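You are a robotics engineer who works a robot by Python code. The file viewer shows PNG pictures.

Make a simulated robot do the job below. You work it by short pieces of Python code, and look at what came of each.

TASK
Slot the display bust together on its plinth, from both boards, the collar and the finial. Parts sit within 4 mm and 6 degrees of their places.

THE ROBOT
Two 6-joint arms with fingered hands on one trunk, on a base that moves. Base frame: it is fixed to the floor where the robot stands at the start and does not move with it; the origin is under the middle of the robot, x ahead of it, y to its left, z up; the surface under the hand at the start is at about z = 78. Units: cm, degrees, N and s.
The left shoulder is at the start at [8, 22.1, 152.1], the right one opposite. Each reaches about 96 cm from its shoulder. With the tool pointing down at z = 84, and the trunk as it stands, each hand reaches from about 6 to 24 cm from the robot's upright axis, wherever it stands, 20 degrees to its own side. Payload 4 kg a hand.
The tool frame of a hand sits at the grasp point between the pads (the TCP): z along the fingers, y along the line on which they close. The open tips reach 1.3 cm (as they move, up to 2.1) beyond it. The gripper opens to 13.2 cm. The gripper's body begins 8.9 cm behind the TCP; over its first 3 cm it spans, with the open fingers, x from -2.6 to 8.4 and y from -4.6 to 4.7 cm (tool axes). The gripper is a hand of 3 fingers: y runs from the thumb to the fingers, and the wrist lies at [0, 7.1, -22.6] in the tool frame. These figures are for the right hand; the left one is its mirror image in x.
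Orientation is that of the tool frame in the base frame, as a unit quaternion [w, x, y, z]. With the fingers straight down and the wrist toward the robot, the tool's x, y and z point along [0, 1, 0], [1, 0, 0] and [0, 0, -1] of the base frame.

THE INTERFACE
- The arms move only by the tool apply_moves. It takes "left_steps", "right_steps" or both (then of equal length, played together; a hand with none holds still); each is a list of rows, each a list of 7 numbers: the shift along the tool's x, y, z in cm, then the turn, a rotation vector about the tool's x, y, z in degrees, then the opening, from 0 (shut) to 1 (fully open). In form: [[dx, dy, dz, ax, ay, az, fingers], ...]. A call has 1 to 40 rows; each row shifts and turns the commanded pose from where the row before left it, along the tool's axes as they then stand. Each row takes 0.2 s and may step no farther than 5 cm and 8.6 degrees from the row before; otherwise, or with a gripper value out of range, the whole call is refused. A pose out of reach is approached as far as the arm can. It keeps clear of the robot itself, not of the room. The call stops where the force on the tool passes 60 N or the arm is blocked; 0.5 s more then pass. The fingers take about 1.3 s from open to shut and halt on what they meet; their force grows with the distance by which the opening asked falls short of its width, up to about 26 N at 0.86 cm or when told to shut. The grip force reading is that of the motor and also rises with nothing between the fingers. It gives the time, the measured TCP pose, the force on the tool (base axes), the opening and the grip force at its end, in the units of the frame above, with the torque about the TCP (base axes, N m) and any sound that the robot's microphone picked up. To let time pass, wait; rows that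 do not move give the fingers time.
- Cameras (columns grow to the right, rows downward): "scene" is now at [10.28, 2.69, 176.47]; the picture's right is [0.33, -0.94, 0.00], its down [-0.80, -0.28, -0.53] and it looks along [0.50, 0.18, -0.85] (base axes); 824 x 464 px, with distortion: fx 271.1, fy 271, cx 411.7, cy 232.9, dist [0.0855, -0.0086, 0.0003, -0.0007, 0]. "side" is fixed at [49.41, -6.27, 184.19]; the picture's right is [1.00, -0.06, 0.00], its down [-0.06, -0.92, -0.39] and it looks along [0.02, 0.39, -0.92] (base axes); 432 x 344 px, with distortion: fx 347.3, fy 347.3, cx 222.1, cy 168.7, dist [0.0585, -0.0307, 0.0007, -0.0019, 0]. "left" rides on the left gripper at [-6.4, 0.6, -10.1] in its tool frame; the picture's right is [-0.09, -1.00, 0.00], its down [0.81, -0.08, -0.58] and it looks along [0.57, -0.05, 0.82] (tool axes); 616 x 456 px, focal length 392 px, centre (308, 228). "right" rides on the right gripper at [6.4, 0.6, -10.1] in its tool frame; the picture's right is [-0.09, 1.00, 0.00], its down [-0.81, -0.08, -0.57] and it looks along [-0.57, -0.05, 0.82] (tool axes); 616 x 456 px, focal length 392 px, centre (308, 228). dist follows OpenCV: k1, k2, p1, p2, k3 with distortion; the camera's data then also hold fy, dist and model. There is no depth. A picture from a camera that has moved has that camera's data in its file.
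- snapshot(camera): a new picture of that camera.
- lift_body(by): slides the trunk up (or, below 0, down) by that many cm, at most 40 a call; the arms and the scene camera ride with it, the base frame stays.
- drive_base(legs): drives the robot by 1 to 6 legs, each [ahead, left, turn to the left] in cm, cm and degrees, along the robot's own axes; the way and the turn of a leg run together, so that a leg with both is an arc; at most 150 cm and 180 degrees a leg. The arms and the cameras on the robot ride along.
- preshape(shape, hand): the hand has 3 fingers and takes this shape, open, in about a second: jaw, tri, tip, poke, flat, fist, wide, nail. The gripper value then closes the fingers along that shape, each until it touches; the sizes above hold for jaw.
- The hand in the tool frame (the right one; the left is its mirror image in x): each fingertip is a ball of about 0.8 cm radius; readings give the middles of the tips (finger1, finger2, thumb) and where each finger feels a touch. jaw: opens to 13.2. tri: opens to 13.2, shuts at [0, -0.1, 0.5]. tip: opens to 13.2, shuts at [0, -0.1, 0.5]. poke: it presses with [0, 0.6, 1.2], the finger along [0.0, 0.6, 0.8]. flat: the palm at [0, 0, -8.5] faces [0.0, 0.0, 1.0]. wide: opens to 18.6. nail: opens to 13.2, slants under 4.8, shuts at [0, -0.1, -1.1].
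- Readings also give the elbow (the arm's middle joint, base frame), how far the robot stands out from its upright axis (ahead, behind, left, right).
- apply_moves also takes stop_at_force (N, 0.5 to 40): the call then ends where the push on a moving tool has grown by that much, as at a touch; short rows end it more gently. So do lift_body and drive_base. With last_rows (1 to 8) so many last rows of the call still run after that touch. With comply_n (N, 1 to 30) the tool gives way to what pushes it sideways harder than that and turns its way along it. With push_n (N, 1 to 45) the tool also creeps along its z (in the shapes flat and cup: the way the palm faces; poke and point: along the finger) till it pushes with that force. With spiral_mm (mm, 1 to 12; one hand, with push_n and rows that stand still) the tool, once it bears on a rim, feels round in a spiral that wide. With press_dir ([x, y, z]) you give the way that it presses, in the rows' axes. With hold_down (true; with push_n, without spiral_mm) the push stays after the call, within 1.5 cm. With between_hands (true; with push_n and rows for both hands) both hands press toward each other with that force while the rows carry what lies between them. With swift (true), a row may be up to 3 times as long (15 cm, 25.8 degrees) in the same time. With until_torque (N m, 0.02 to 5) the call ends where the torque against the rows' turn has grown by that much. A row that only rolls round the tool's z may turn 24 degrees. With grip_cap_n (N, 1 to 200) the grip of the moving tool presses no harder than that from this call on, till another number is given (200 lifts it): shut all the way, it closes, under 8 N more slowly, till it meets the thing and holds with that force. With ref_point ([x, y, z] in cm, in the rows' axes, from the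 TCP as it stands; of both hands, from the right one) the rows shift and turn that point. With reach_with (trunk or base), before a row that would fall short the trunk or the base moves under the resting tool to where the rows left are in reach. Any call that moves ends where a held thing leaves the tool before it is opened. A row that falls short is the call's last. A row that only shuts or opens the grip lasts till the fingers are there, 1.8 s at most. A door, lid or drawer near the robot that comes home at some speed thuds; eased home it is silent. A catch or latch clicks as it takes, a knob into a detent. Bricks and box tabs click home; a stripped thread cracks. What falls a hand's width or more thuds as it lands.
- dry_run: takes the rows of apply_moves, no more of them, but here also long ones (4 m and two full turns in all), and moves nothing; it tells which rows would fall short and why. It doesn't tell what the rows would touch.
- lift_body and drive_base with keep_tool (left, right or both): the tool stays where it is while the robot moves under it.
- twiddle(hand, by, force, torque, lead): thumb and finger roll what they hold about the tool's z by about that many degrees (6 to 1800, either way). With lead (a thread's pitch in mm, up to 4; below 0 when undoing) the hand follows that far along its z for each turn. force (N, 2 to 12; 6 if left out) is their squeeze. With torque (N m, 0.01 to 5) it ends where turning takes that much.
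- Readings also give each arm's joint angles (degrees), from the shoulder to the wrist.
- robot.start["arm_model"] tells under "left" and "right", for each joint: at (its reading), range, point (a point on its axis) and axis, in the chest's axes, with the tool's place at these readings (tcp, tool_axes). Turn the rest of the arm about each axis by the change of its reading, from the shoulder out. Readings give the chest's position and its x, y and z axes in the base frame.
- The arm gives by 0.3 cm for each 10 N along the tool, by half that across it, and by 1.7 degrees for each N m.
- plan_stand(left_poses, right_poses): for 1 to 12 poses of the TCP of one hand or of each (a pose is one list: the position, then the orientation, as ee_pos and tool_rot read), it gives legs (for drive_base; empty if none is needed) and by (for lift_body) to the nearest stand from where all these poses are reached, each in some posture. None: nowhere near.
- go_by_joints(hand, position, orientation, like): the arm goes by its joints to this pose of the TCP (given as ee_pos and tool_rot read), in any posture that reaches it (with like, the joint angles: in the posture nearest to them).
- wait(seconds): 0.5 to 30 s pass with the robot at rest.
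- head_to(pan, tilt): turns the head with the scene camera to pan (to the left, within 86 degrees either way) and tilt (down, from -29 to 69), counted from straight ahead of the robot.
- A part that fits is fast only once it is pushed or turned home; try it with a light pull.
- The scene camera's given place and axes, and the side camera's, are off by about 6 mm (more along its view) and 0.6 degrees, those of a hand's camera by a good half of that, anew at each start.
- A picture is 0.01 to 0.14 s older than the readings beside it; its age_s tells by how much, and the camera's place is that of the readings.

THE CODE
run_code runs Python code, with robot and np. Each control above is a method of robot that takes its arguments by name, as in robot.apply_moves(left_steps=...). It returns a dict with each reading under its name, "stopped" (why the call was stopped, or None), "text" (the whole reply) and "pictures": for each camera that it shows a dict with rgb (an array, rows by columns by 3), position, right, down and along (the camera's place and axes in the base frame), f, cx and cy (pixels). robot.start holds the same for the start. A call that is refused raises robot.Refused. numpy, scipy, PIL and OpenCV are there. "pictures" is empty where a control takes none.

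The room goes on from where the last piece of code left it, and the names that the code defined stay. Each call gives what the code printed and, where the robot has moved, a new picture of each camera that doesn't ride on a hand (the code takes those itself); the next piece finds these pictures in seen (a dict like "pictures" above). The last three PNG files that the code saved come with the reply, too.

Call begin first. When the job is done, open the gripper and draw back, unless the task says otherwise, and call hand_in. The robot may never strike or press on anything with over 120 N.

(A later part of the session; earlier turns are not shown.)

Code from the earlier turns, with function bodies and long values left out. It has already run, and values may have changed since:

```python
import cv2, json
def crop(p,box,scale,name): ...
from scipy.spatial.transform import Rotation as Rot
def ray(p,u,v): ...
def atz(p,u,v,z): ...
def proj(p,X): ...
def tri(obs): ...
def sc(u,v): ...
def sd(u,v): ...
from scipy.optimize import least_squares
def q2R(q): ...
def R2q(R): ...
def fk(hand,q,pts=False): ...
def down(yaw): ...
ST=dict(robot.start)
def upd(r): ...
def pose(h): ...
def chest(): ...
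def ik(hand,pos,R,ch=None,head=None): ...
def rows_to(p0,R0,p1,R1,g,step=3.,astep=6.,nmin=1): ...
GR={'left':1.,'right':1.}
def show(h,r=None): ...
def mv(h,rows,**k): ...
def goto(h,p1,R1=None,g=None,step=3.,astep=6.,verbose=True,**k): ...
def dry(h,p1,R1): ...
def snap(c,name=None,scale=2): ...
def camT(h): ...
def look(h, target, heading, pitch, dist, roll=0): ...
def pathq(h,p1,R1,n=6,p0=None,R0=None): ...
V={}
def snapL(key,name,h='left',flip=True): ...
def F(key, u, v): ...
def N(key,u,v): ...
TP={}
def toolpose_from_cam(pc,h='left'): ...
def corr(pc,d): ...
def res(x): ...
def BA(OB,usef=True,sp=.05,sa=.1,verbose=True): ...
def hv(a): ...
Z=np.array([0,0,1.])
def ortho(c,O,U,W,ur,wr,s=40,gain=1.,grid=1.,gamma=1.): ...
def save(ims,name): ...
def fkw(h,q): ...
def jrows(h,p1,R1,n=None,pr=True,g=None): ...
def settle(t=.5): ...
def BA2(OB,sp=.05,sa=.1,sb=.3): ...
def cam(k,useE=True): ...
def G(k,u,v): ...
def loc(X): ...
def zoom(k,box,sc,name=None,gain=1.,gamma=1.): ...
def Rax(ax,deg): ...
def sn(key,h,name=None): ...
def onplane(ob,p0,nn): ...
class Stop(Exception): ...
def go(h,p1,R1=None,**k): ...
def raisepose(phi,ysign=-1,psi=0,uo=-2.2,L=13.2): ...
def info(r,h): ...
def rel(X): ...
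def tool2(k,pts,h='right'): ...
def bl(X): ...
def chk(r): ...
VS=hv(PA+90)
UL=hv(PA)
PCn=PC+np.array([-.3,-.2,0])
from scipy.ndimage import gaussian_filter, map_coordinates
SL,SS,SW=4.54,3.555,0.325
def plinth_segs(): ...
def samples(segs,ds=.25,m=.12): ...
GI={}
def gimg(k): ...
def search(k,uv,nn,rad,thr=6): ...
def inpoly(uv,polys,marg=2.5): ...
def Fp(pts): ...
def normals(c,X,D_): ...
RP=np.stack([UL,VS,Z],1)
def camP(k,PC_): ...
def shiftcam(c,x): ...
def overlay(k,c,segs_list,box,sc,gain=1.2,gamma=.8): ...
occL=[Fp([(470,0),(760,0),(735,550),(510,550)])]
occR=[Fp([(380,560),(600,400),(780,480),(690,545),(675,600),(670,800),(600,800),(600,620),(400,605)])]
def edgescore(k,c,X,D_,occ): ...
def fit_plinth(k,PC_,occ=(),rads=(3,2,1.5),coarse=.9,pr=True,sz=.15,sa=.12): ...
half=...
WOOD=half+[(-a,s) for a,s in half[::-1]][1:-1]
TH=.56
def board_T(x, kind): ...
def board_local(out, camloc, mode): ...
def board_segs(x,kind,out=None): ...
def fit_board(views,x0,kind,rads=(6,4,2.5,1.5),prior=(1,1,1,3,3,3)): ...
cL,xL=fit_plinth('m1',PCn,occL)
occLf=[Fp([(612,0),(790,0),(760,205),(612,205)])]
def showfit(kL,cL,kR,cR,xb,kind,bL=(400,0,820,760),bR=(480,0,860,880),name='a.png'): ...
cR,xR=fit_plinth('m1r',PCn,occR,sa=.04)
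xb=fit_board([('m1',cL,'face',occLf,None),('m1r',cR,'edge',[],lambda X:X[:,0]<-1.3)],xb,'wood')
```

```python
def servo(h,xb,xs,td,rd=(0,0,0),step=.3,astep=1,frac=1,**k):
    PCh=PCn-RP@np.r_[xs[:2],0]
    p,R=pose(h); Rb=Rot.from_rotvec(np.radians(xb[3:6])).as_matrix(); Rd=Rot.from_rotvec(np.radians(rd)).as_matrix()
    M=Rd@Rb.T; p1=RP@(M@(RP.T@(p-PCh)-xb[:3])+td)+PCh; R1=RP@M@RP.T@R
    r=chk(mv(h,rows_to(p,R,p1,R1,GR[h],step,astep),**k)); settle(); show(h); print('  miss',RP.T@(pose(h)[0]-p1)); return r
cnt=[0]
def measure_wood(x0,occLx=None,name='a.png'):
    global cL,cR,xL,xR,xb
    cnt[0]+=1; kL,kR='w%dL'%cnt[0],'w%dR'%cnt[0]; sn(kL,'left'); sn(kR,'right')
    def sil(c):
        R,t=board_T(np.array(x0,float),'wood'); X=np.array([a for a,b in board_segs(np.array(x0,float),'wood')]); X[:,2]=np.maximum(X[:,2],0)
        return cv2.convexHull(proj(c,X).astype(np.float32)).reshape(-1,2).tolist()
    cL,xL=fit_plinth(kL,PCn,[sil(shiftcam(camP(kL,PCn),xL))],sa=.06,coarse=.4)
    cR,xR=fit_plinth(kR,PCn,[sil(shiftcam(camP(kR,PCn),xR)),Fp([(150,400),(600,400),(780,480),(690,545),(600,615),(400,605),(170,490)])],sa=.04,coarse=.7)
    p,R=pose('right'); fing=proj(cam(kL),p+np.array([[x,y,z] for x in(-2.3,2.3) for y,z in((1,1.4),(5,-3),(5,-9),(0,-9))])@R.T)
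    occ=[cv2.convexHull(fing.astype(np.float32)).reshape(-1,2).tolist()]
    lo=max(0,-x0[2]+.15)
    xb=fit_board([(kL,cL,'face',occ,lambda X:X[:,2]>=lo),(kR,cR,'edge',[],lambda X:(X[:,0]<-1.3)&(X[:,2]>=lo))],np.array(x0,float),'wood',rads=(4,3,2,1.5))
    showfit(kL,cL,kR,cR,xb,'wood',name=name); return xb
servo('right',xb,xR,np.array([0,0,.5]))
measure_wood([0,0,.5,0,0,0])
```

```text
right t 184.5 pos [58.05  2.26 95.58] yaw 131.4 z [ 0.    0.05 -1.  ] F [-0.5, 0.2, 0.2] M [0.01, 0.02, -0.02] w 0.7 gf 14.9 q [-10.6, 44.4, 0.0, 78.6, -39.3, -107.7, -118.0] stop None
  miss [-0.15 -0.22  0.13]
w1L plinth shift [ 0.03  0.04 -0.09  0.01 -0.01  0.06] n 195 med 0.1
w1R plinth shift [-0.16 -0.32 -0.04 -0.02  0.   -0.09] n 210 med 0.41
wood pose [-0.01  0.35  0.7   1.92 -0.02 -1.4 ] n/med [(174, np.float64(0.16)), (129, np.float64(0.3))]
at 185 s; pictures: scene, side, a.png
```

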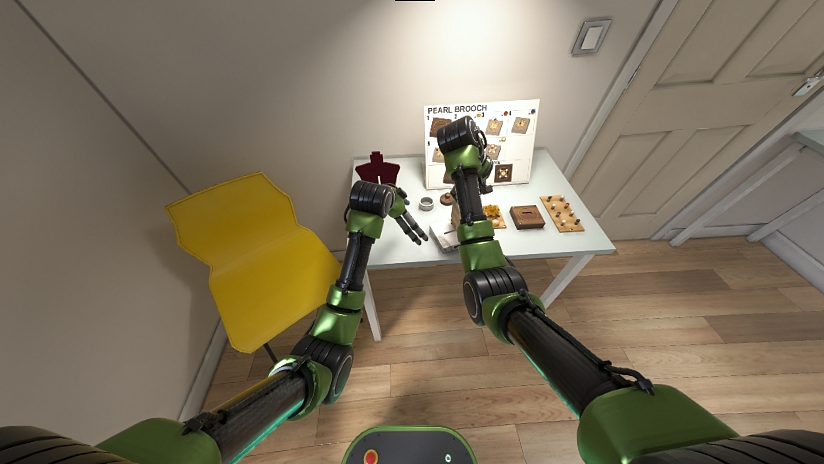

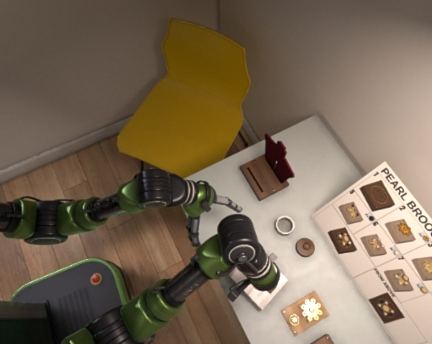

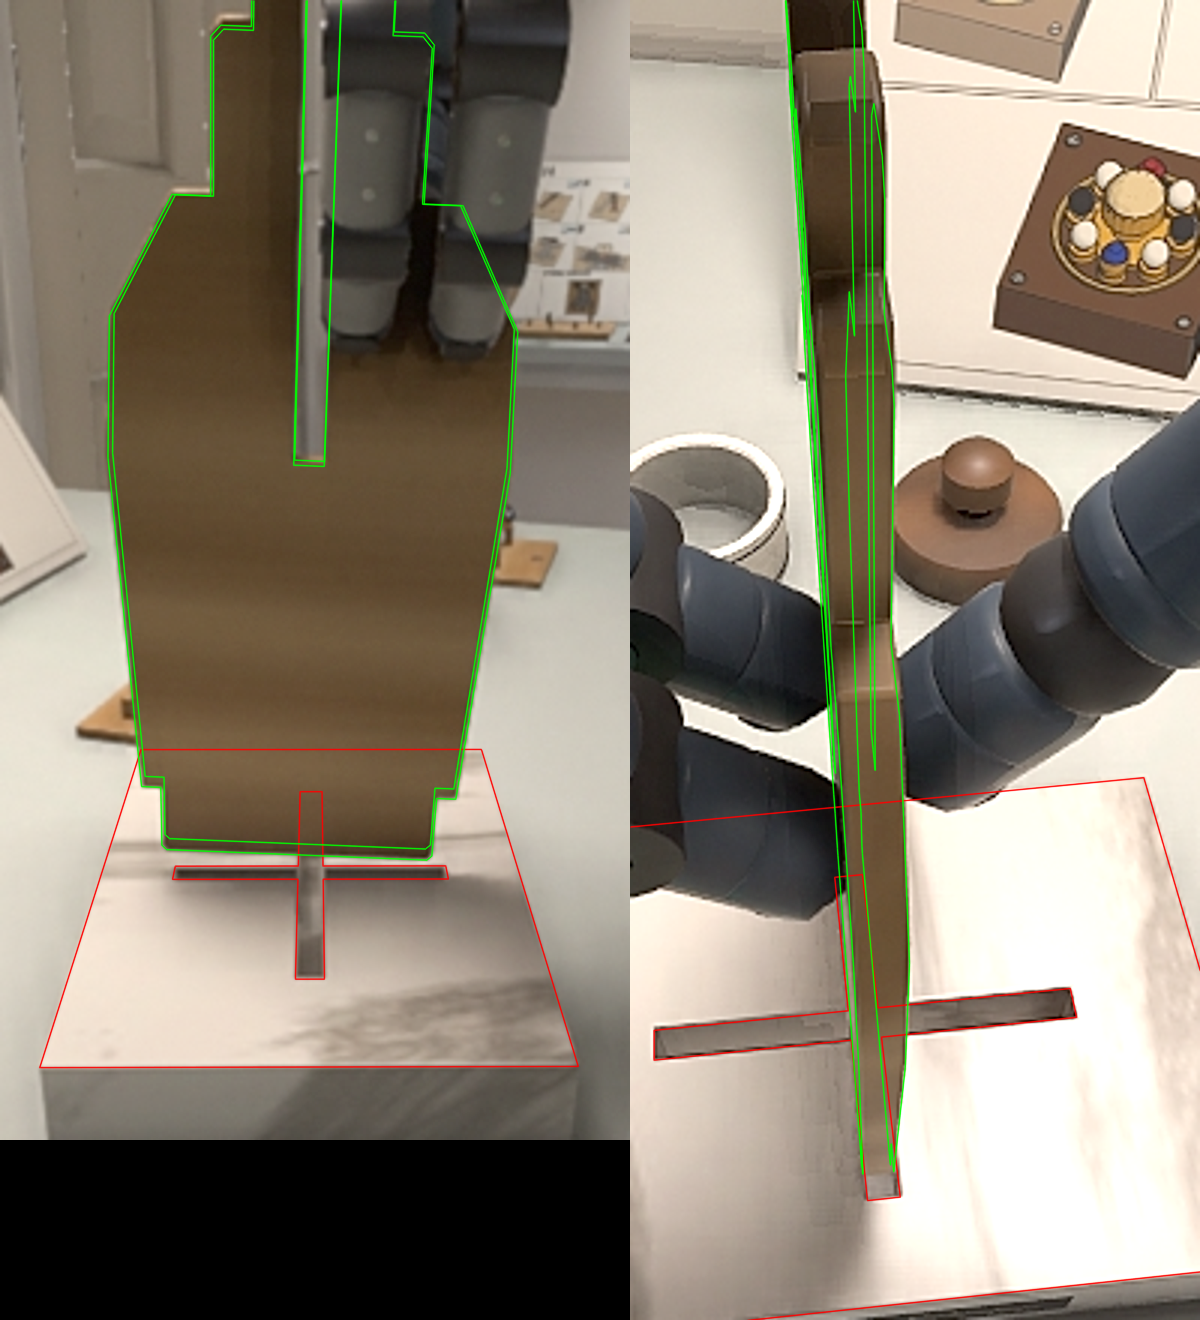

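```python
servo('right',xb,xR,np.array([0,0,.4]),step=.1,astep=.4)
measure_wood([0,0,.4,0,0,0]); print(ST['right_fingertips'])
```

```text
right t 186.8 pos [58.25  2.34 95.16] yaw 132.8 z [-0.02  0.02 -1.  ] F [0.3, -1.5, -1.0] M [-0.02, -0.02, 0.01] w 0.66 gf 15.5 q [-10.8, 45.1, 0.0, 76.7, -39.6, -107.2, -119.4] stop None
  miss [-0.01  0.09 -0.2 ]
w2L plinth shift [ 0.03  0.04 -0.09  0.   -0.05  0.03] n 186 med 0.12
w2R plinth shift [-0.19 -0.48 -0.11 -0.02  0.   -0.01] n 198 med 0.43
wood pose [ 0.06 -0.21  0.28 -0.82 -0.87  0.9 ] n/med [(169, np.float64(0.17)), (145, np.float64(0.37))]
[[1.23, 0.8, 0.39], [-1.23, 0.83, 0.4], [0.04, -0.91, 0.39]]
at 187 s; pictures: scene, side, a.png
```

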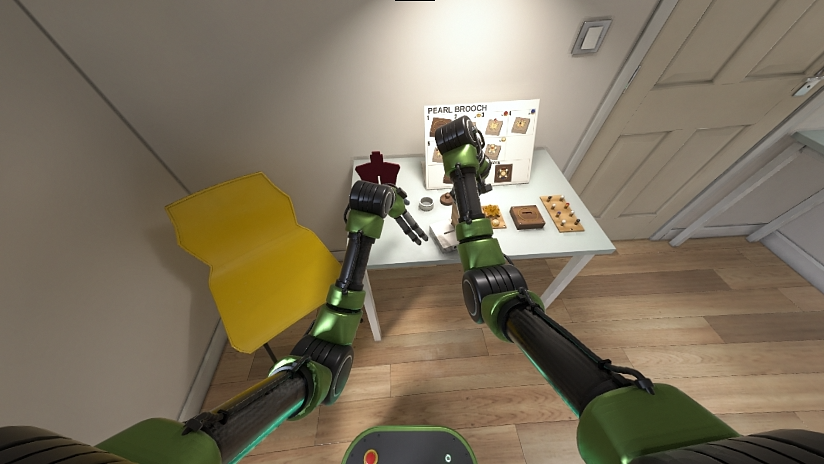

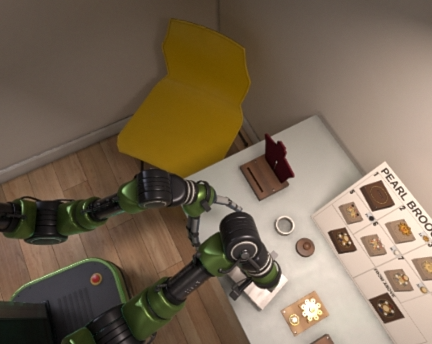

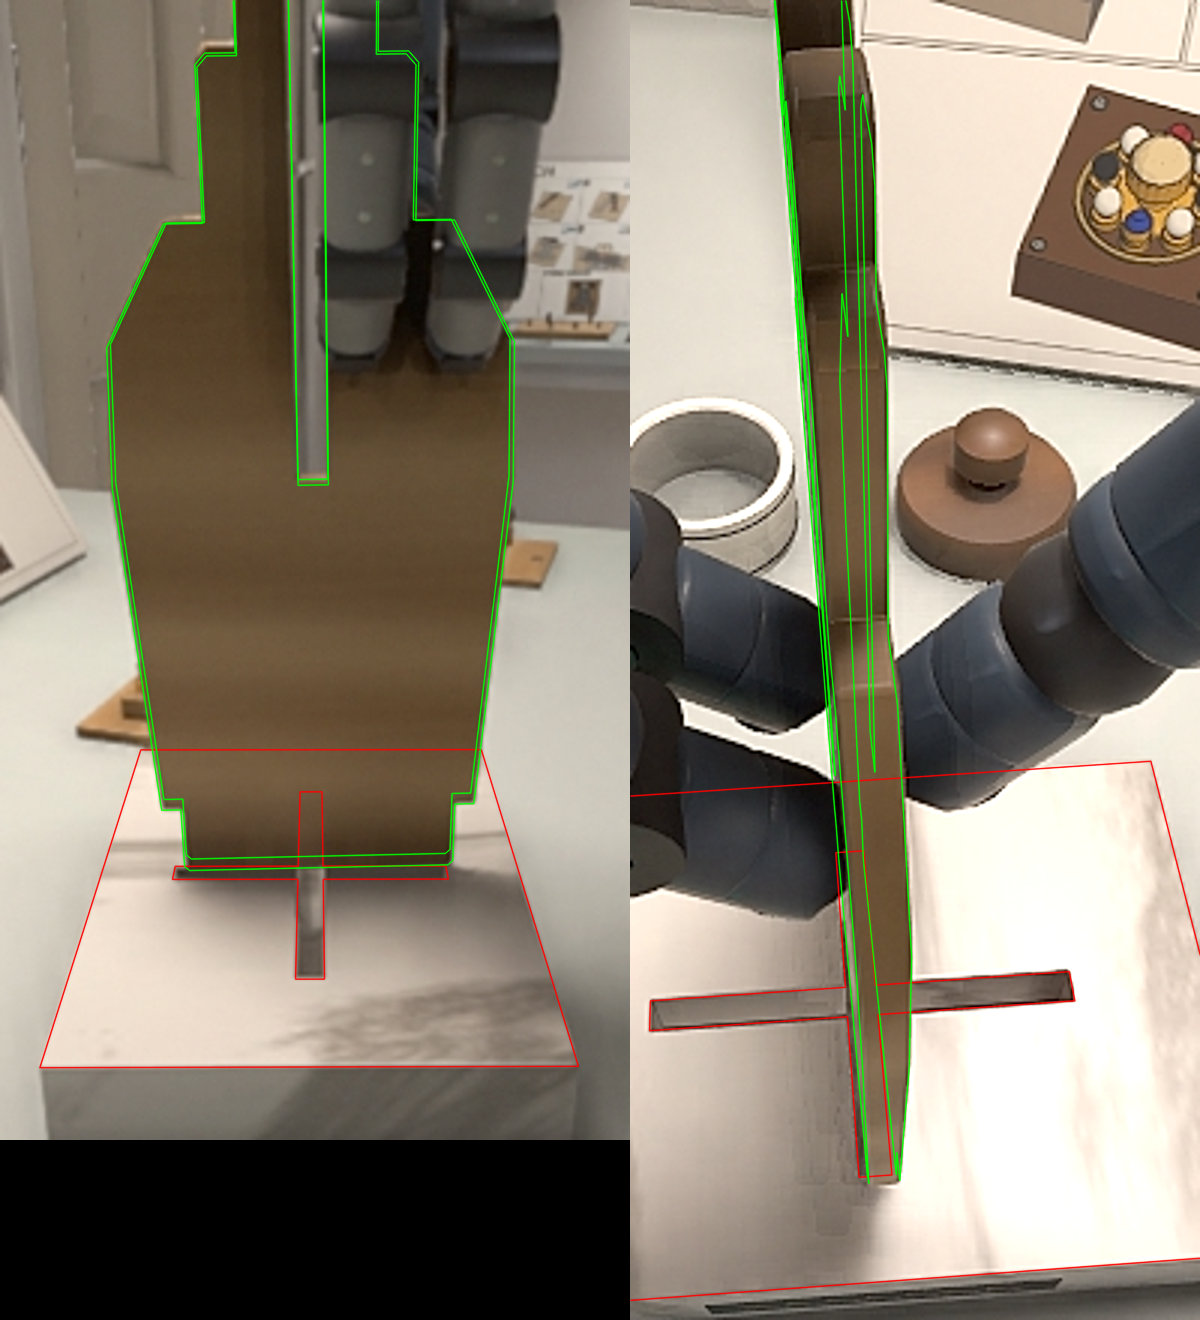

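```python
servo('right',xb,xR,np.array([0.02,-.06,.28]),rd=(-.5,-.7,.35),step=.05,astep=.2)
measure_wood([0,0,.28,0,0,0]); print(ST['right_fingertips'])
```

```text
right t 188.5 pos [58.2   2.57 95.24] yaw 132.5 z [-0.01  0.03 -1.  ] F [0.3, 0.0, -0.6] M [0.01, 0.02, 0.02] w 0.66 gf 14.7 q [-10.8, 45.2, 0.0, 76.7, -39.3, -107.3, -118.7] stop None
  miss [-0.18  0.04  0.1 ]
w3L plinth shift [ 0.03  0.04 -0.08  0.   -0.05  0.07] n 187 med 0.11
w3R plinth shift [-0.07 -0.39 -0.05 -0.03  0.   -0.07] n 222 med 0.45
wood pose [-0.16  0.03  0.36 -0.41  0.3  -0.22] n/med [(167, np.float64(0.19)), (77, np.float64(0.6))]
[[1.23, 0.8, 0.39], [-1.23, 0.83, 0.4], [0.04, -0.91, 0.39]]
at 188 s; pictures: scene, side, a.png
```

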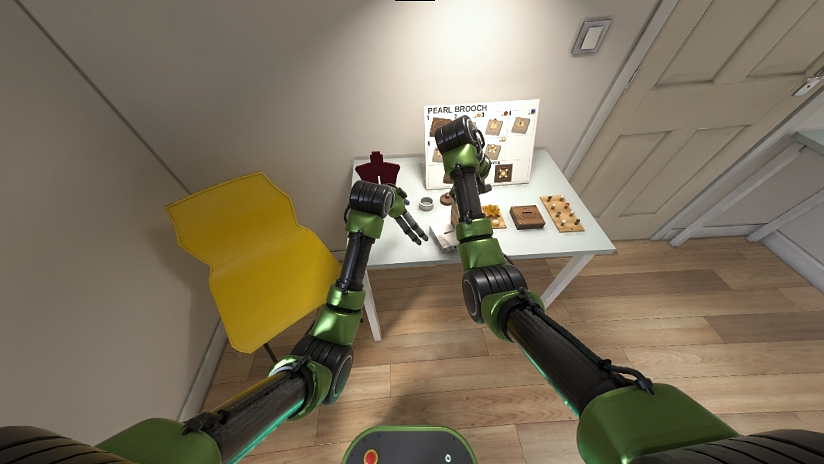

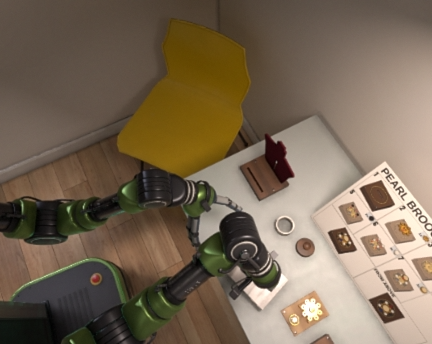

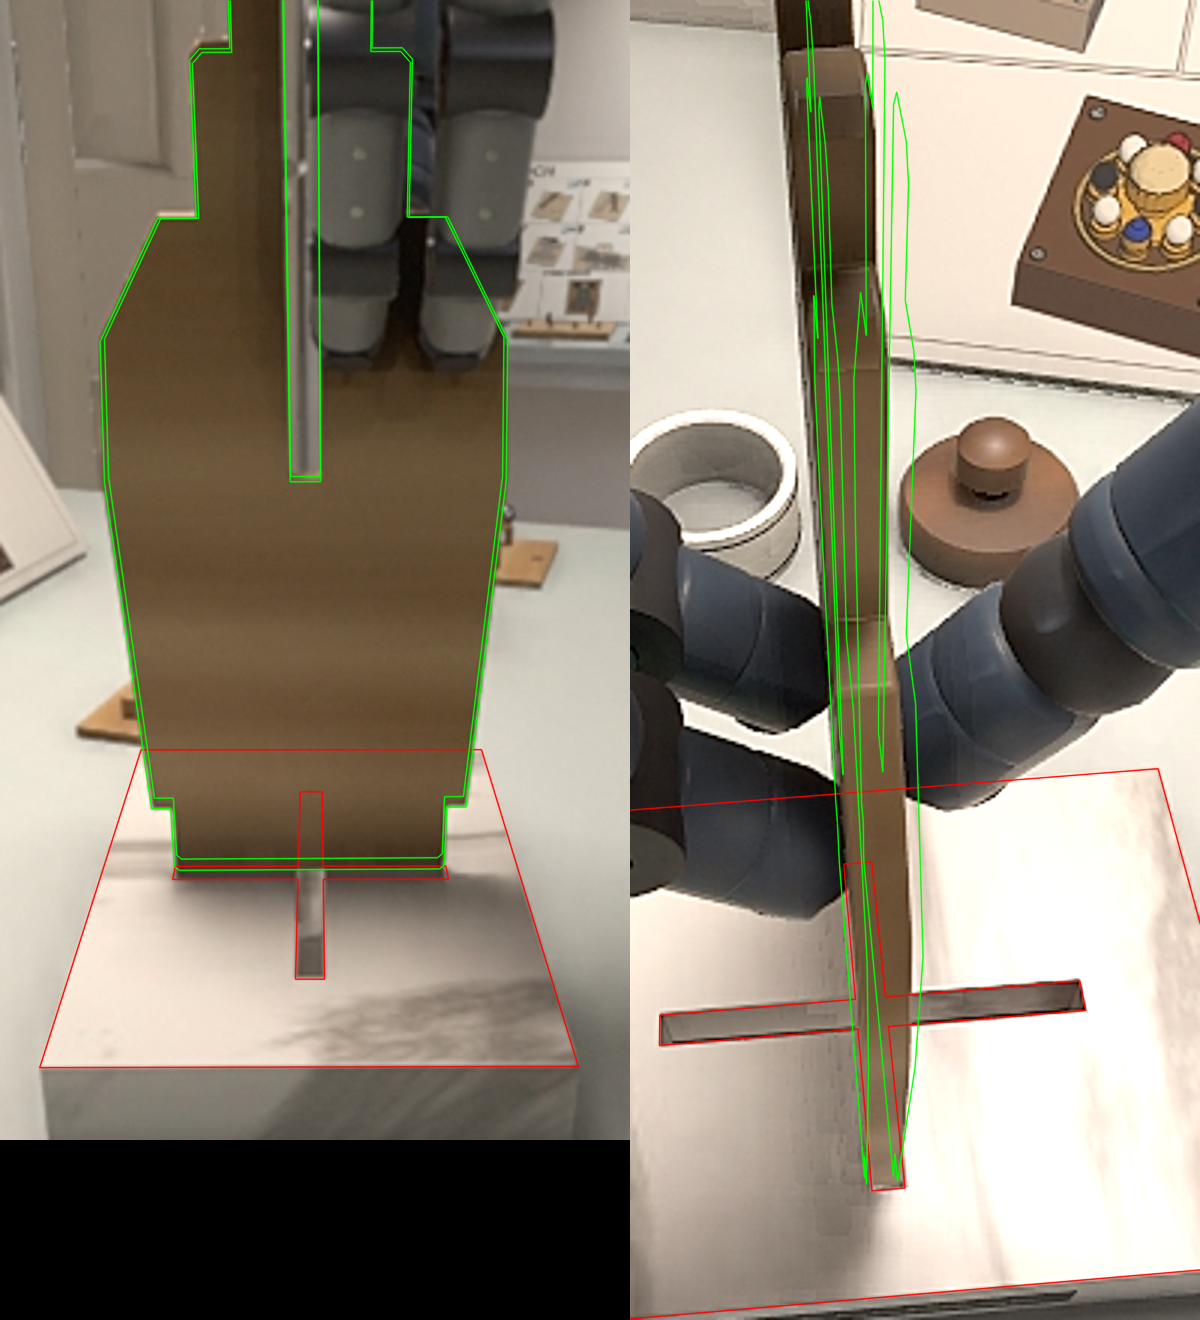

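```python
def camR(c): return Rot.from_matrix(np.stack([c['right'],c['down'],c['along']],1)).as_matrix()
def to_inhand(xb,c):
    C=camR(c); return C.T@Rot.from_rotvec(np.radians(xb[3:6])).as_matrix(), C.T@(xb[:3]-c['position'])
def from_inhand(ih,c):
    C=camR(c); return np.r_[C@ih[1]+c['position'],np.degrees(Rot.from_matrix(C@ih[0]).as_rotvec())]
occRs=[Fp([(150,400),(600,400),(780,480),(690,545),(675,600),(670,800),(600,800),(600,615),(400,605),(170,490)])]
c2,_=fit_plinth('w2R',PCn,occRs,sa=.04)
IH=to_inhand(np.array([0.06,-0.21,0.28,-0.82,-0.87,0.9]),c2)
def measure_wood(new=True,name='a.png',upd_ih=True):
    global cL,cR,xL,xR,xb,IH
    if new: cnt[0]+=1
    kL,kR='w%dL'%cnt[0],'w%dR'%cnt[0]
    if new: sn(kL,'left'); sn(kR,'right')
    cR,xR=fit_plinth(kR,PCn,occRs,sa=.04,coarse=.7)
    x0=from_inhand(IH,cR); print('predicted',x0)
    X=np.array([a for a,b in board_segs(x0,'wood')]); X[:,2]=np.maximum(X[:,2],0)
    sil=cv2.convexHull(proj(shiftcam(camP(kL,PCn),xL),X).astype(np.float32)).reshape(-1,2).tolist()
    cL,xL=fit_plinth(kL,PCn,[sil],sa=.06,coarse=.3)
    p,R=TP[kL]['right']; fing=proj(cam(kL),p+np.array([[x,y,z] for x in(-2.3,2.3) for y,z in((1,1.4),(5,-3),(5,-9),(0,-9))])@R.T)
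    occ=[cv2.convexHull(fing.astype(np.float32)).reshape(-1,2).tolist()]
    lo=max(0,-x0[2]+.15)
    xb=fit_board([(kL,cL,'face',occ,lambda X:X[:,2]>=lo),(kR,cR,'edge',[],lambda X:(X[:,0]<-1.3)&(X[:,2]>=lo))],x0,'wood',rads=(4,3,2,1.5))
    if upd_ih: IH=to_inhand(xb,cR)
    showfit(kL,cL,kR,cR,xb,'wood',name=name); return xb
measure_wood(False)
```

```text
w2R plinth shift [-0.19 -0.48 -0.1  -0.02  0.01 -0.03] n 192 med 0.42
w3R plinth shift [-0.06 -0.39 -0.05 -0.03  0.   -0.09] n 197 med 0.4
predicted [-0.13  0.04  0.34 -0.38 -0.51  0.35]
w3L plinth shift [ 0.03  0.04 -0.08  0.   -0.05  0.07] n 187 med 0.11
wood pose [-0.1   0.03  0.33 -0.35 -0.62  0.27] n/med [(168, np.float64(0.15)), (141, np.float64(0.33))]
at 188 s; pictures: a.png
```

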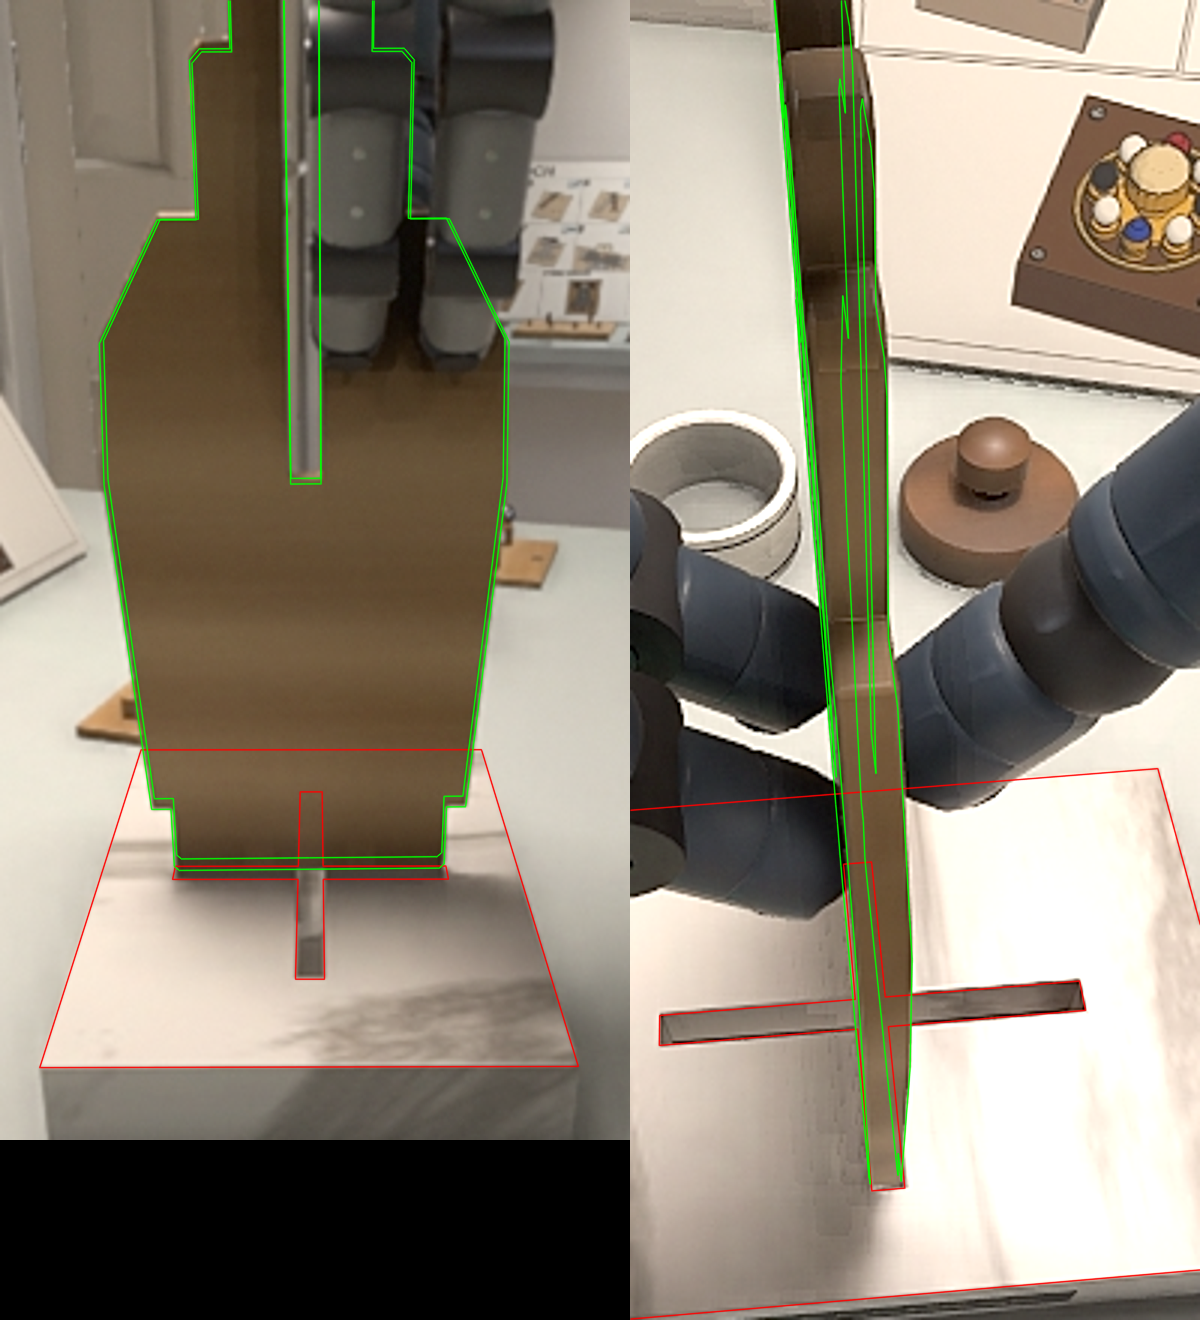

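```python
def mvw(h,d,n=1,frame=None,**k):
    p,R=pose(h); d=np.array(d,float); d=RP@d if frame is None else d
    return mv(h,[[*map(float,R.T@d/n),0,0,0,GR[h]]]*n,**k)
mvw('right',[.09,-.02,-.1],2); settle()
measure_wood()
r=mvw('right',[0,0,-.7],10,stop_at_force=2.5); show('right'); r=settle(); info(r,'right')
measure_wood()
```

```text
w4R plinth shift [-0.14 -0.47 -0.02 -0.02  0.    0.11] n 194 med 0.41
predicted [ 0.12 -0.05  0.23 -0.32 -0.59  0.34]
w4L plinth shift [ 0.04  0.04 -0.09  0.   -0.03  0.06] n 185 med 0.11
wood pose [ 0.03 -0.24  0.18 -1.23 -0.33  0.85] n/med [(176, np.float64(0.17)), (142, np.float64(0.34))]
right t 192.1 pos [58.28  2.4  94.49] yaw 132.5 z [-0.01  0.03 -1.  ] F [0.5, -0.6, 0.2] M [0.0, -0.05, -0.01] w 0.66 gf 15.0 q [-10.7, 44.6, 0.0, 76.4, -39.1, -106.6, -118.2] stop None
['right_mean force: [-0.07, 0.26, -0.37]', 'right_fingertips: [[1.23, 0.8, 0.39], [-1.23, 0.83, 0.4], [0.04, -0.91, 0.39]]', 'right_touch: [[1.23, 0.31, 0.48], [-1.15, 0.28, 0.37], [0.02, -0.24, 0.36]]'] []
w5R plinth shift [-0.16 -0.33 -0.1  -0.02  0.   -0.03] n 191 med 0.47
predicted [-0.06 -0.21 -0.52 -1.3  -0.39  0.8 ]
w5L plinth shift [ 0.04  0.04 -0.1   0.01 -0.01  0.08] n 156 med 0.1
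wood pose [-0.01 -0.02 -0.43 -0.34 -0.61  0.51] n/med [(144, np.float64(0.17)), (141, np.float64(0.27))]
at 193 s; pictures: scene, side, a.png
```

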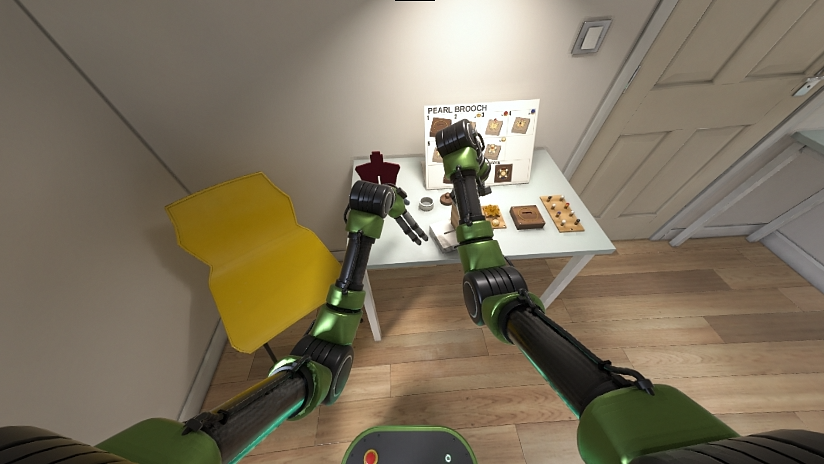

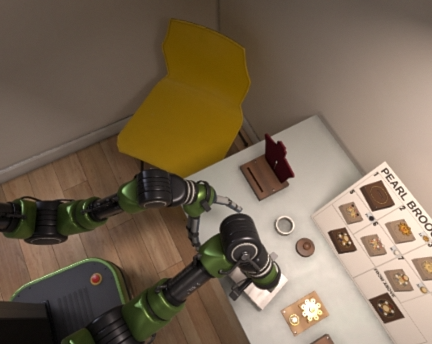

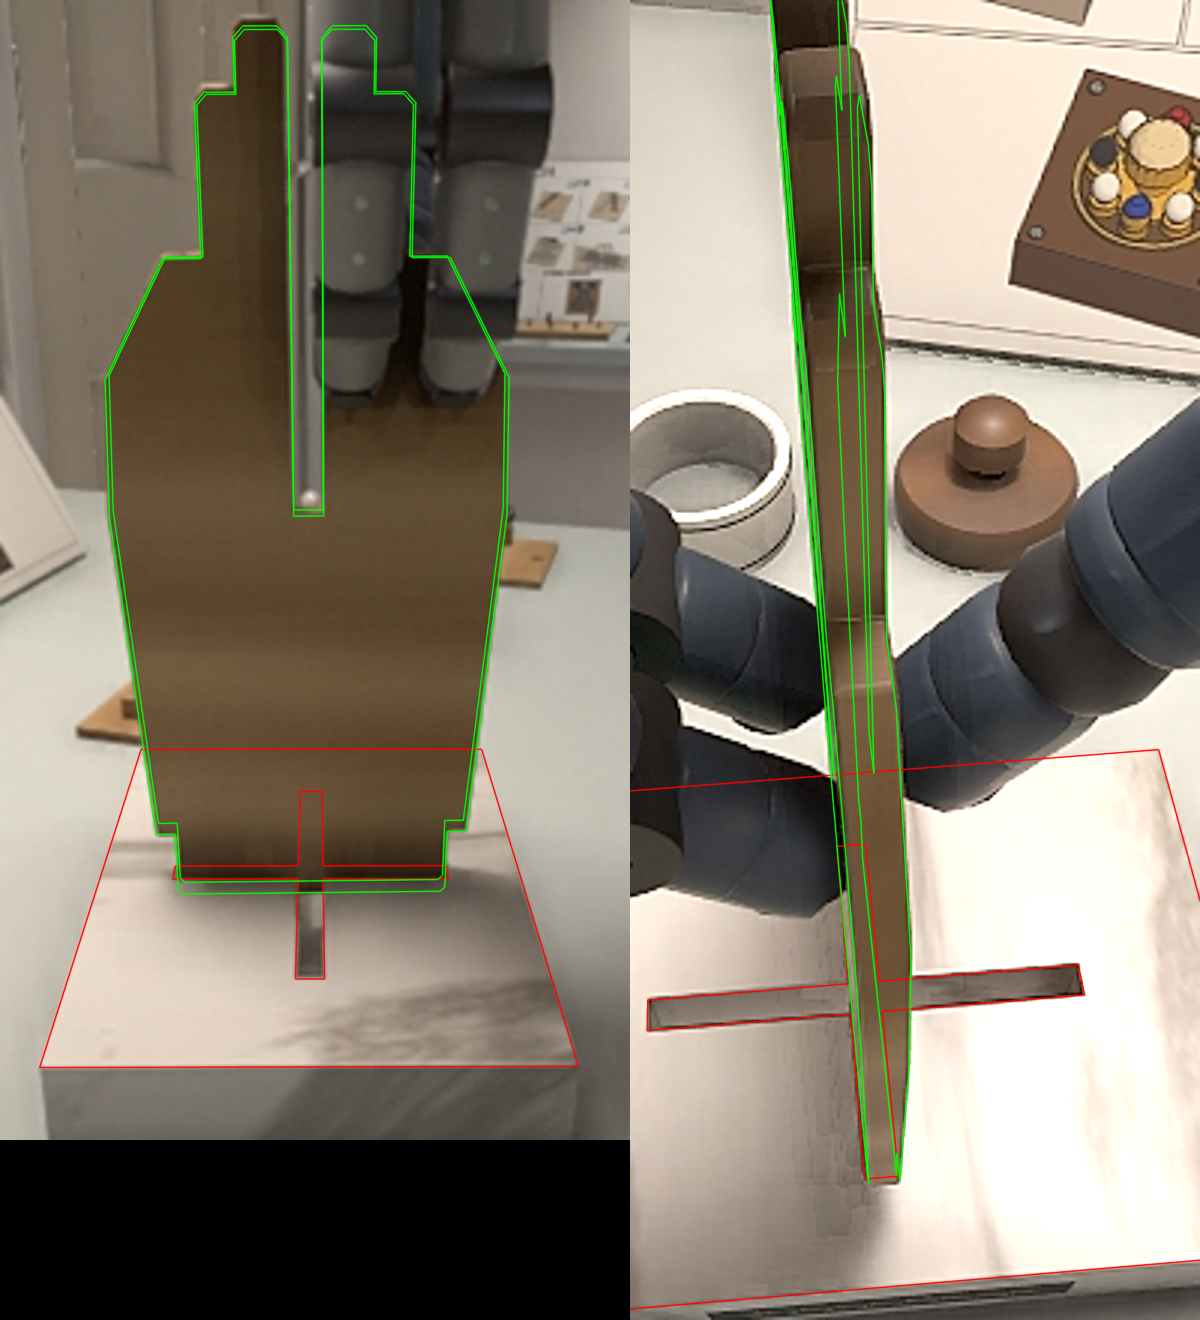

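```python
r=mvw('right',[0.05,-0.03,-1.7],17,stop_at_force=3.5); show('right'); r=settle(); info(r,'right')
measure_wood()
```

```text
right t 196.4 pos [58.37  2.42 93.16] yaw 132.5 z [-0.01  0.03 -1.  ] F [0.3, 0.0, 0.6] M [-0.02, -0.02, 0.02] w 0.67 gf 14.6 q [-10.6, 43.8, 0.0, 75.6, -38.7, -105.3, -117.2] stop stopped in row 17 (right hand): the force on the tool changed by as much as was asked; the commanded pose now lies on the row's line, as far along as the tool got
['right_mean force: [0.01, -0.06, -0.09]', 'right_fingertips: [[1.23, 0.8, 0.39], [-1.23, 0.83, 0.4], [0.04, -0.91, 0.39]]', 'right_touch: [[1.15, 0.31, 0.38], [-1.1, 0.25, 0.34], [0.02, -0.33, 0.31]]'] []
w6R plinth shift [-0.25 -0.34 -0.12 -0.02  0.   -0.07] n 191 med 0.47
predicted [ 0.08  0.01 -1.69 -0.34 -0.47  0.48]
w6L plinth shift [ 0.05  0.04 -0.1   0.01 -0.    0.07] n 160 med 0.11
wood pose [ 0.01  0.08 -1.68 -0.03 -0.15  0.41] n/med [(132, np.float64(0.17)), (135, np.float64(0.28))]
at 197 s; pictures: scene, side, a.png
```

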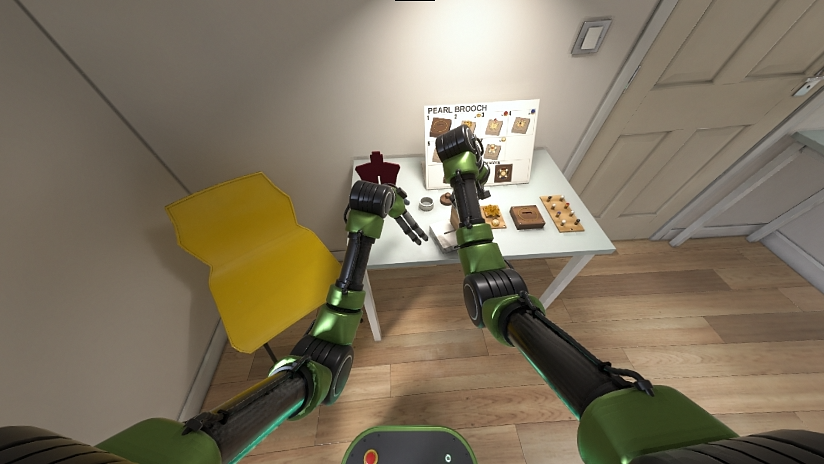

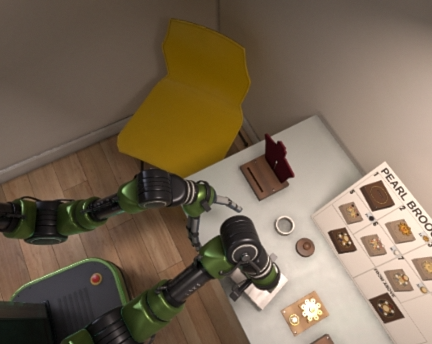

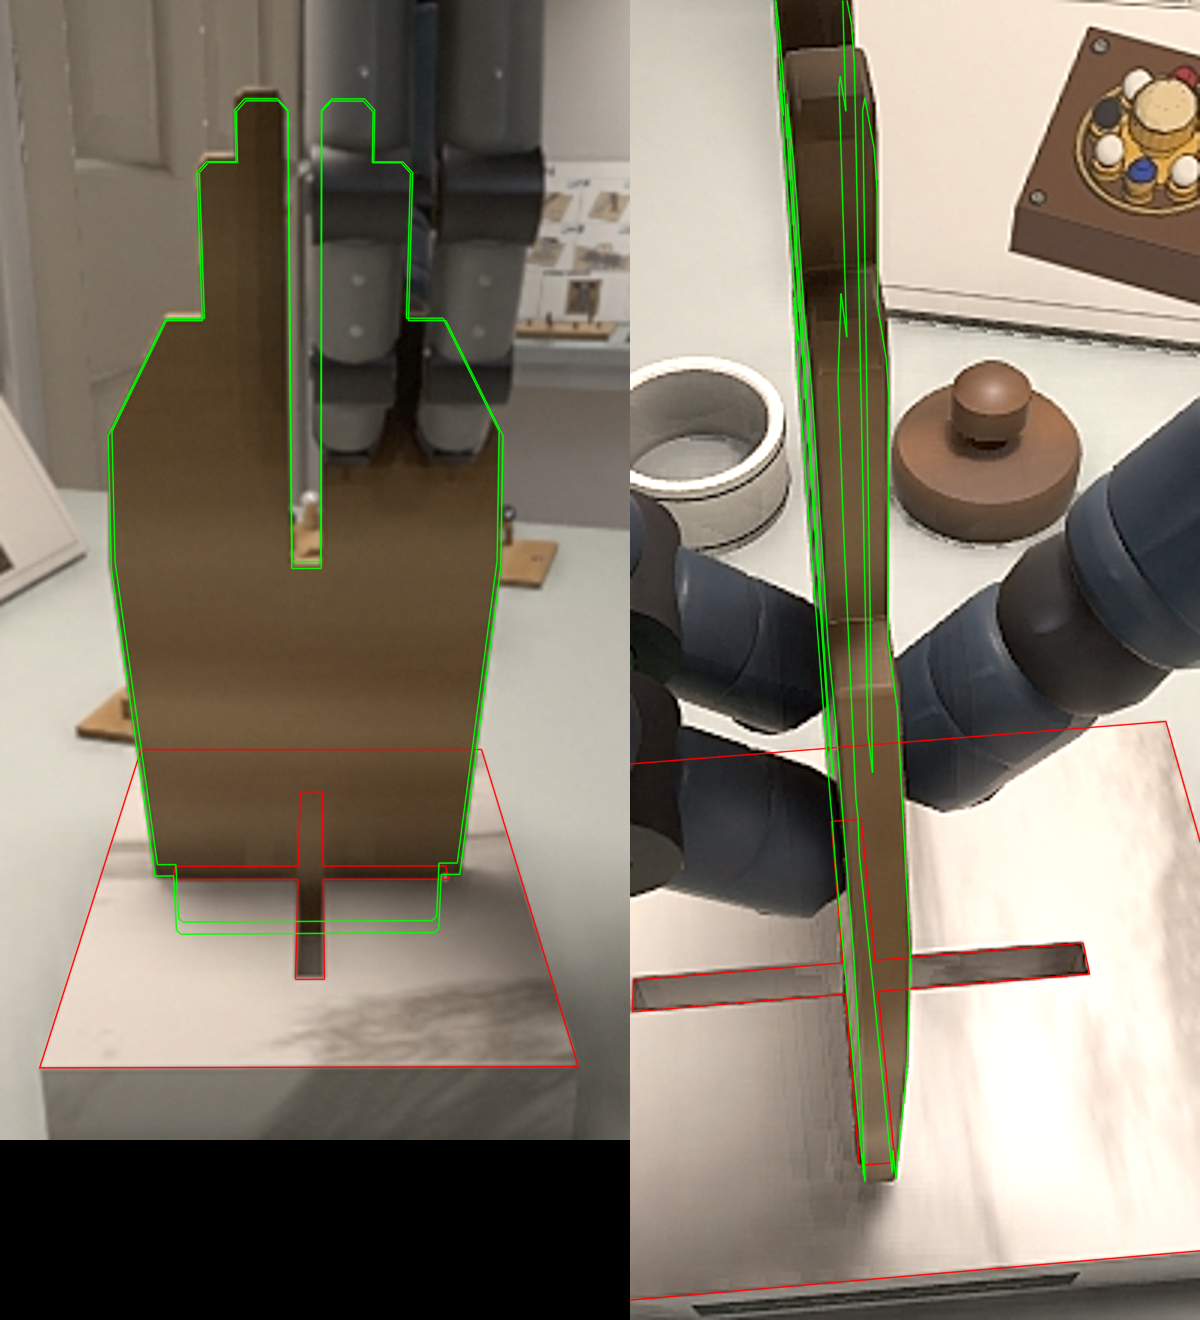

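```python
mv('right',[[0,0,0,0,0,0,g] for g in(.04,.06,.09,.12,.16,.22,.3,.3)]); show('right')
chk(mvw('right',[0,0,11],8)); settle(); show('right')
sn('n1','left','a.png'); sn('n1r','right','b.png'); zoom('n1',(460,480,760,680),4,'c.png',1.3,.7);
```

```text
right t 199.7 pos [58.36  2.41 93.16] yaw 132.5 z [-0.01  0.03 -1.  ] F [0.4, -0.7, 0.2] M [-0.01, 0.0, 0.0] w 3.91 gf 0.0 q [-10.6, 43.8, 0.0, 75.6, -38.8, -105.3, -117.2] stop None
right t 202.3 pos [ 58.39   2.3  104.17] yaw 132.4 z [-0.01  0.03 -1.  ] F [-0.8, -0.2, -0.5] M [-0.02, -0.01, 0.03] w 3.92 gf 0.1 q [-10.6, 52.6, 0.0, 78.7, -41.6, -114.4, -125.3] stop None
at 202 s; pictures: scene, side, a.png, b.png, c.png
```

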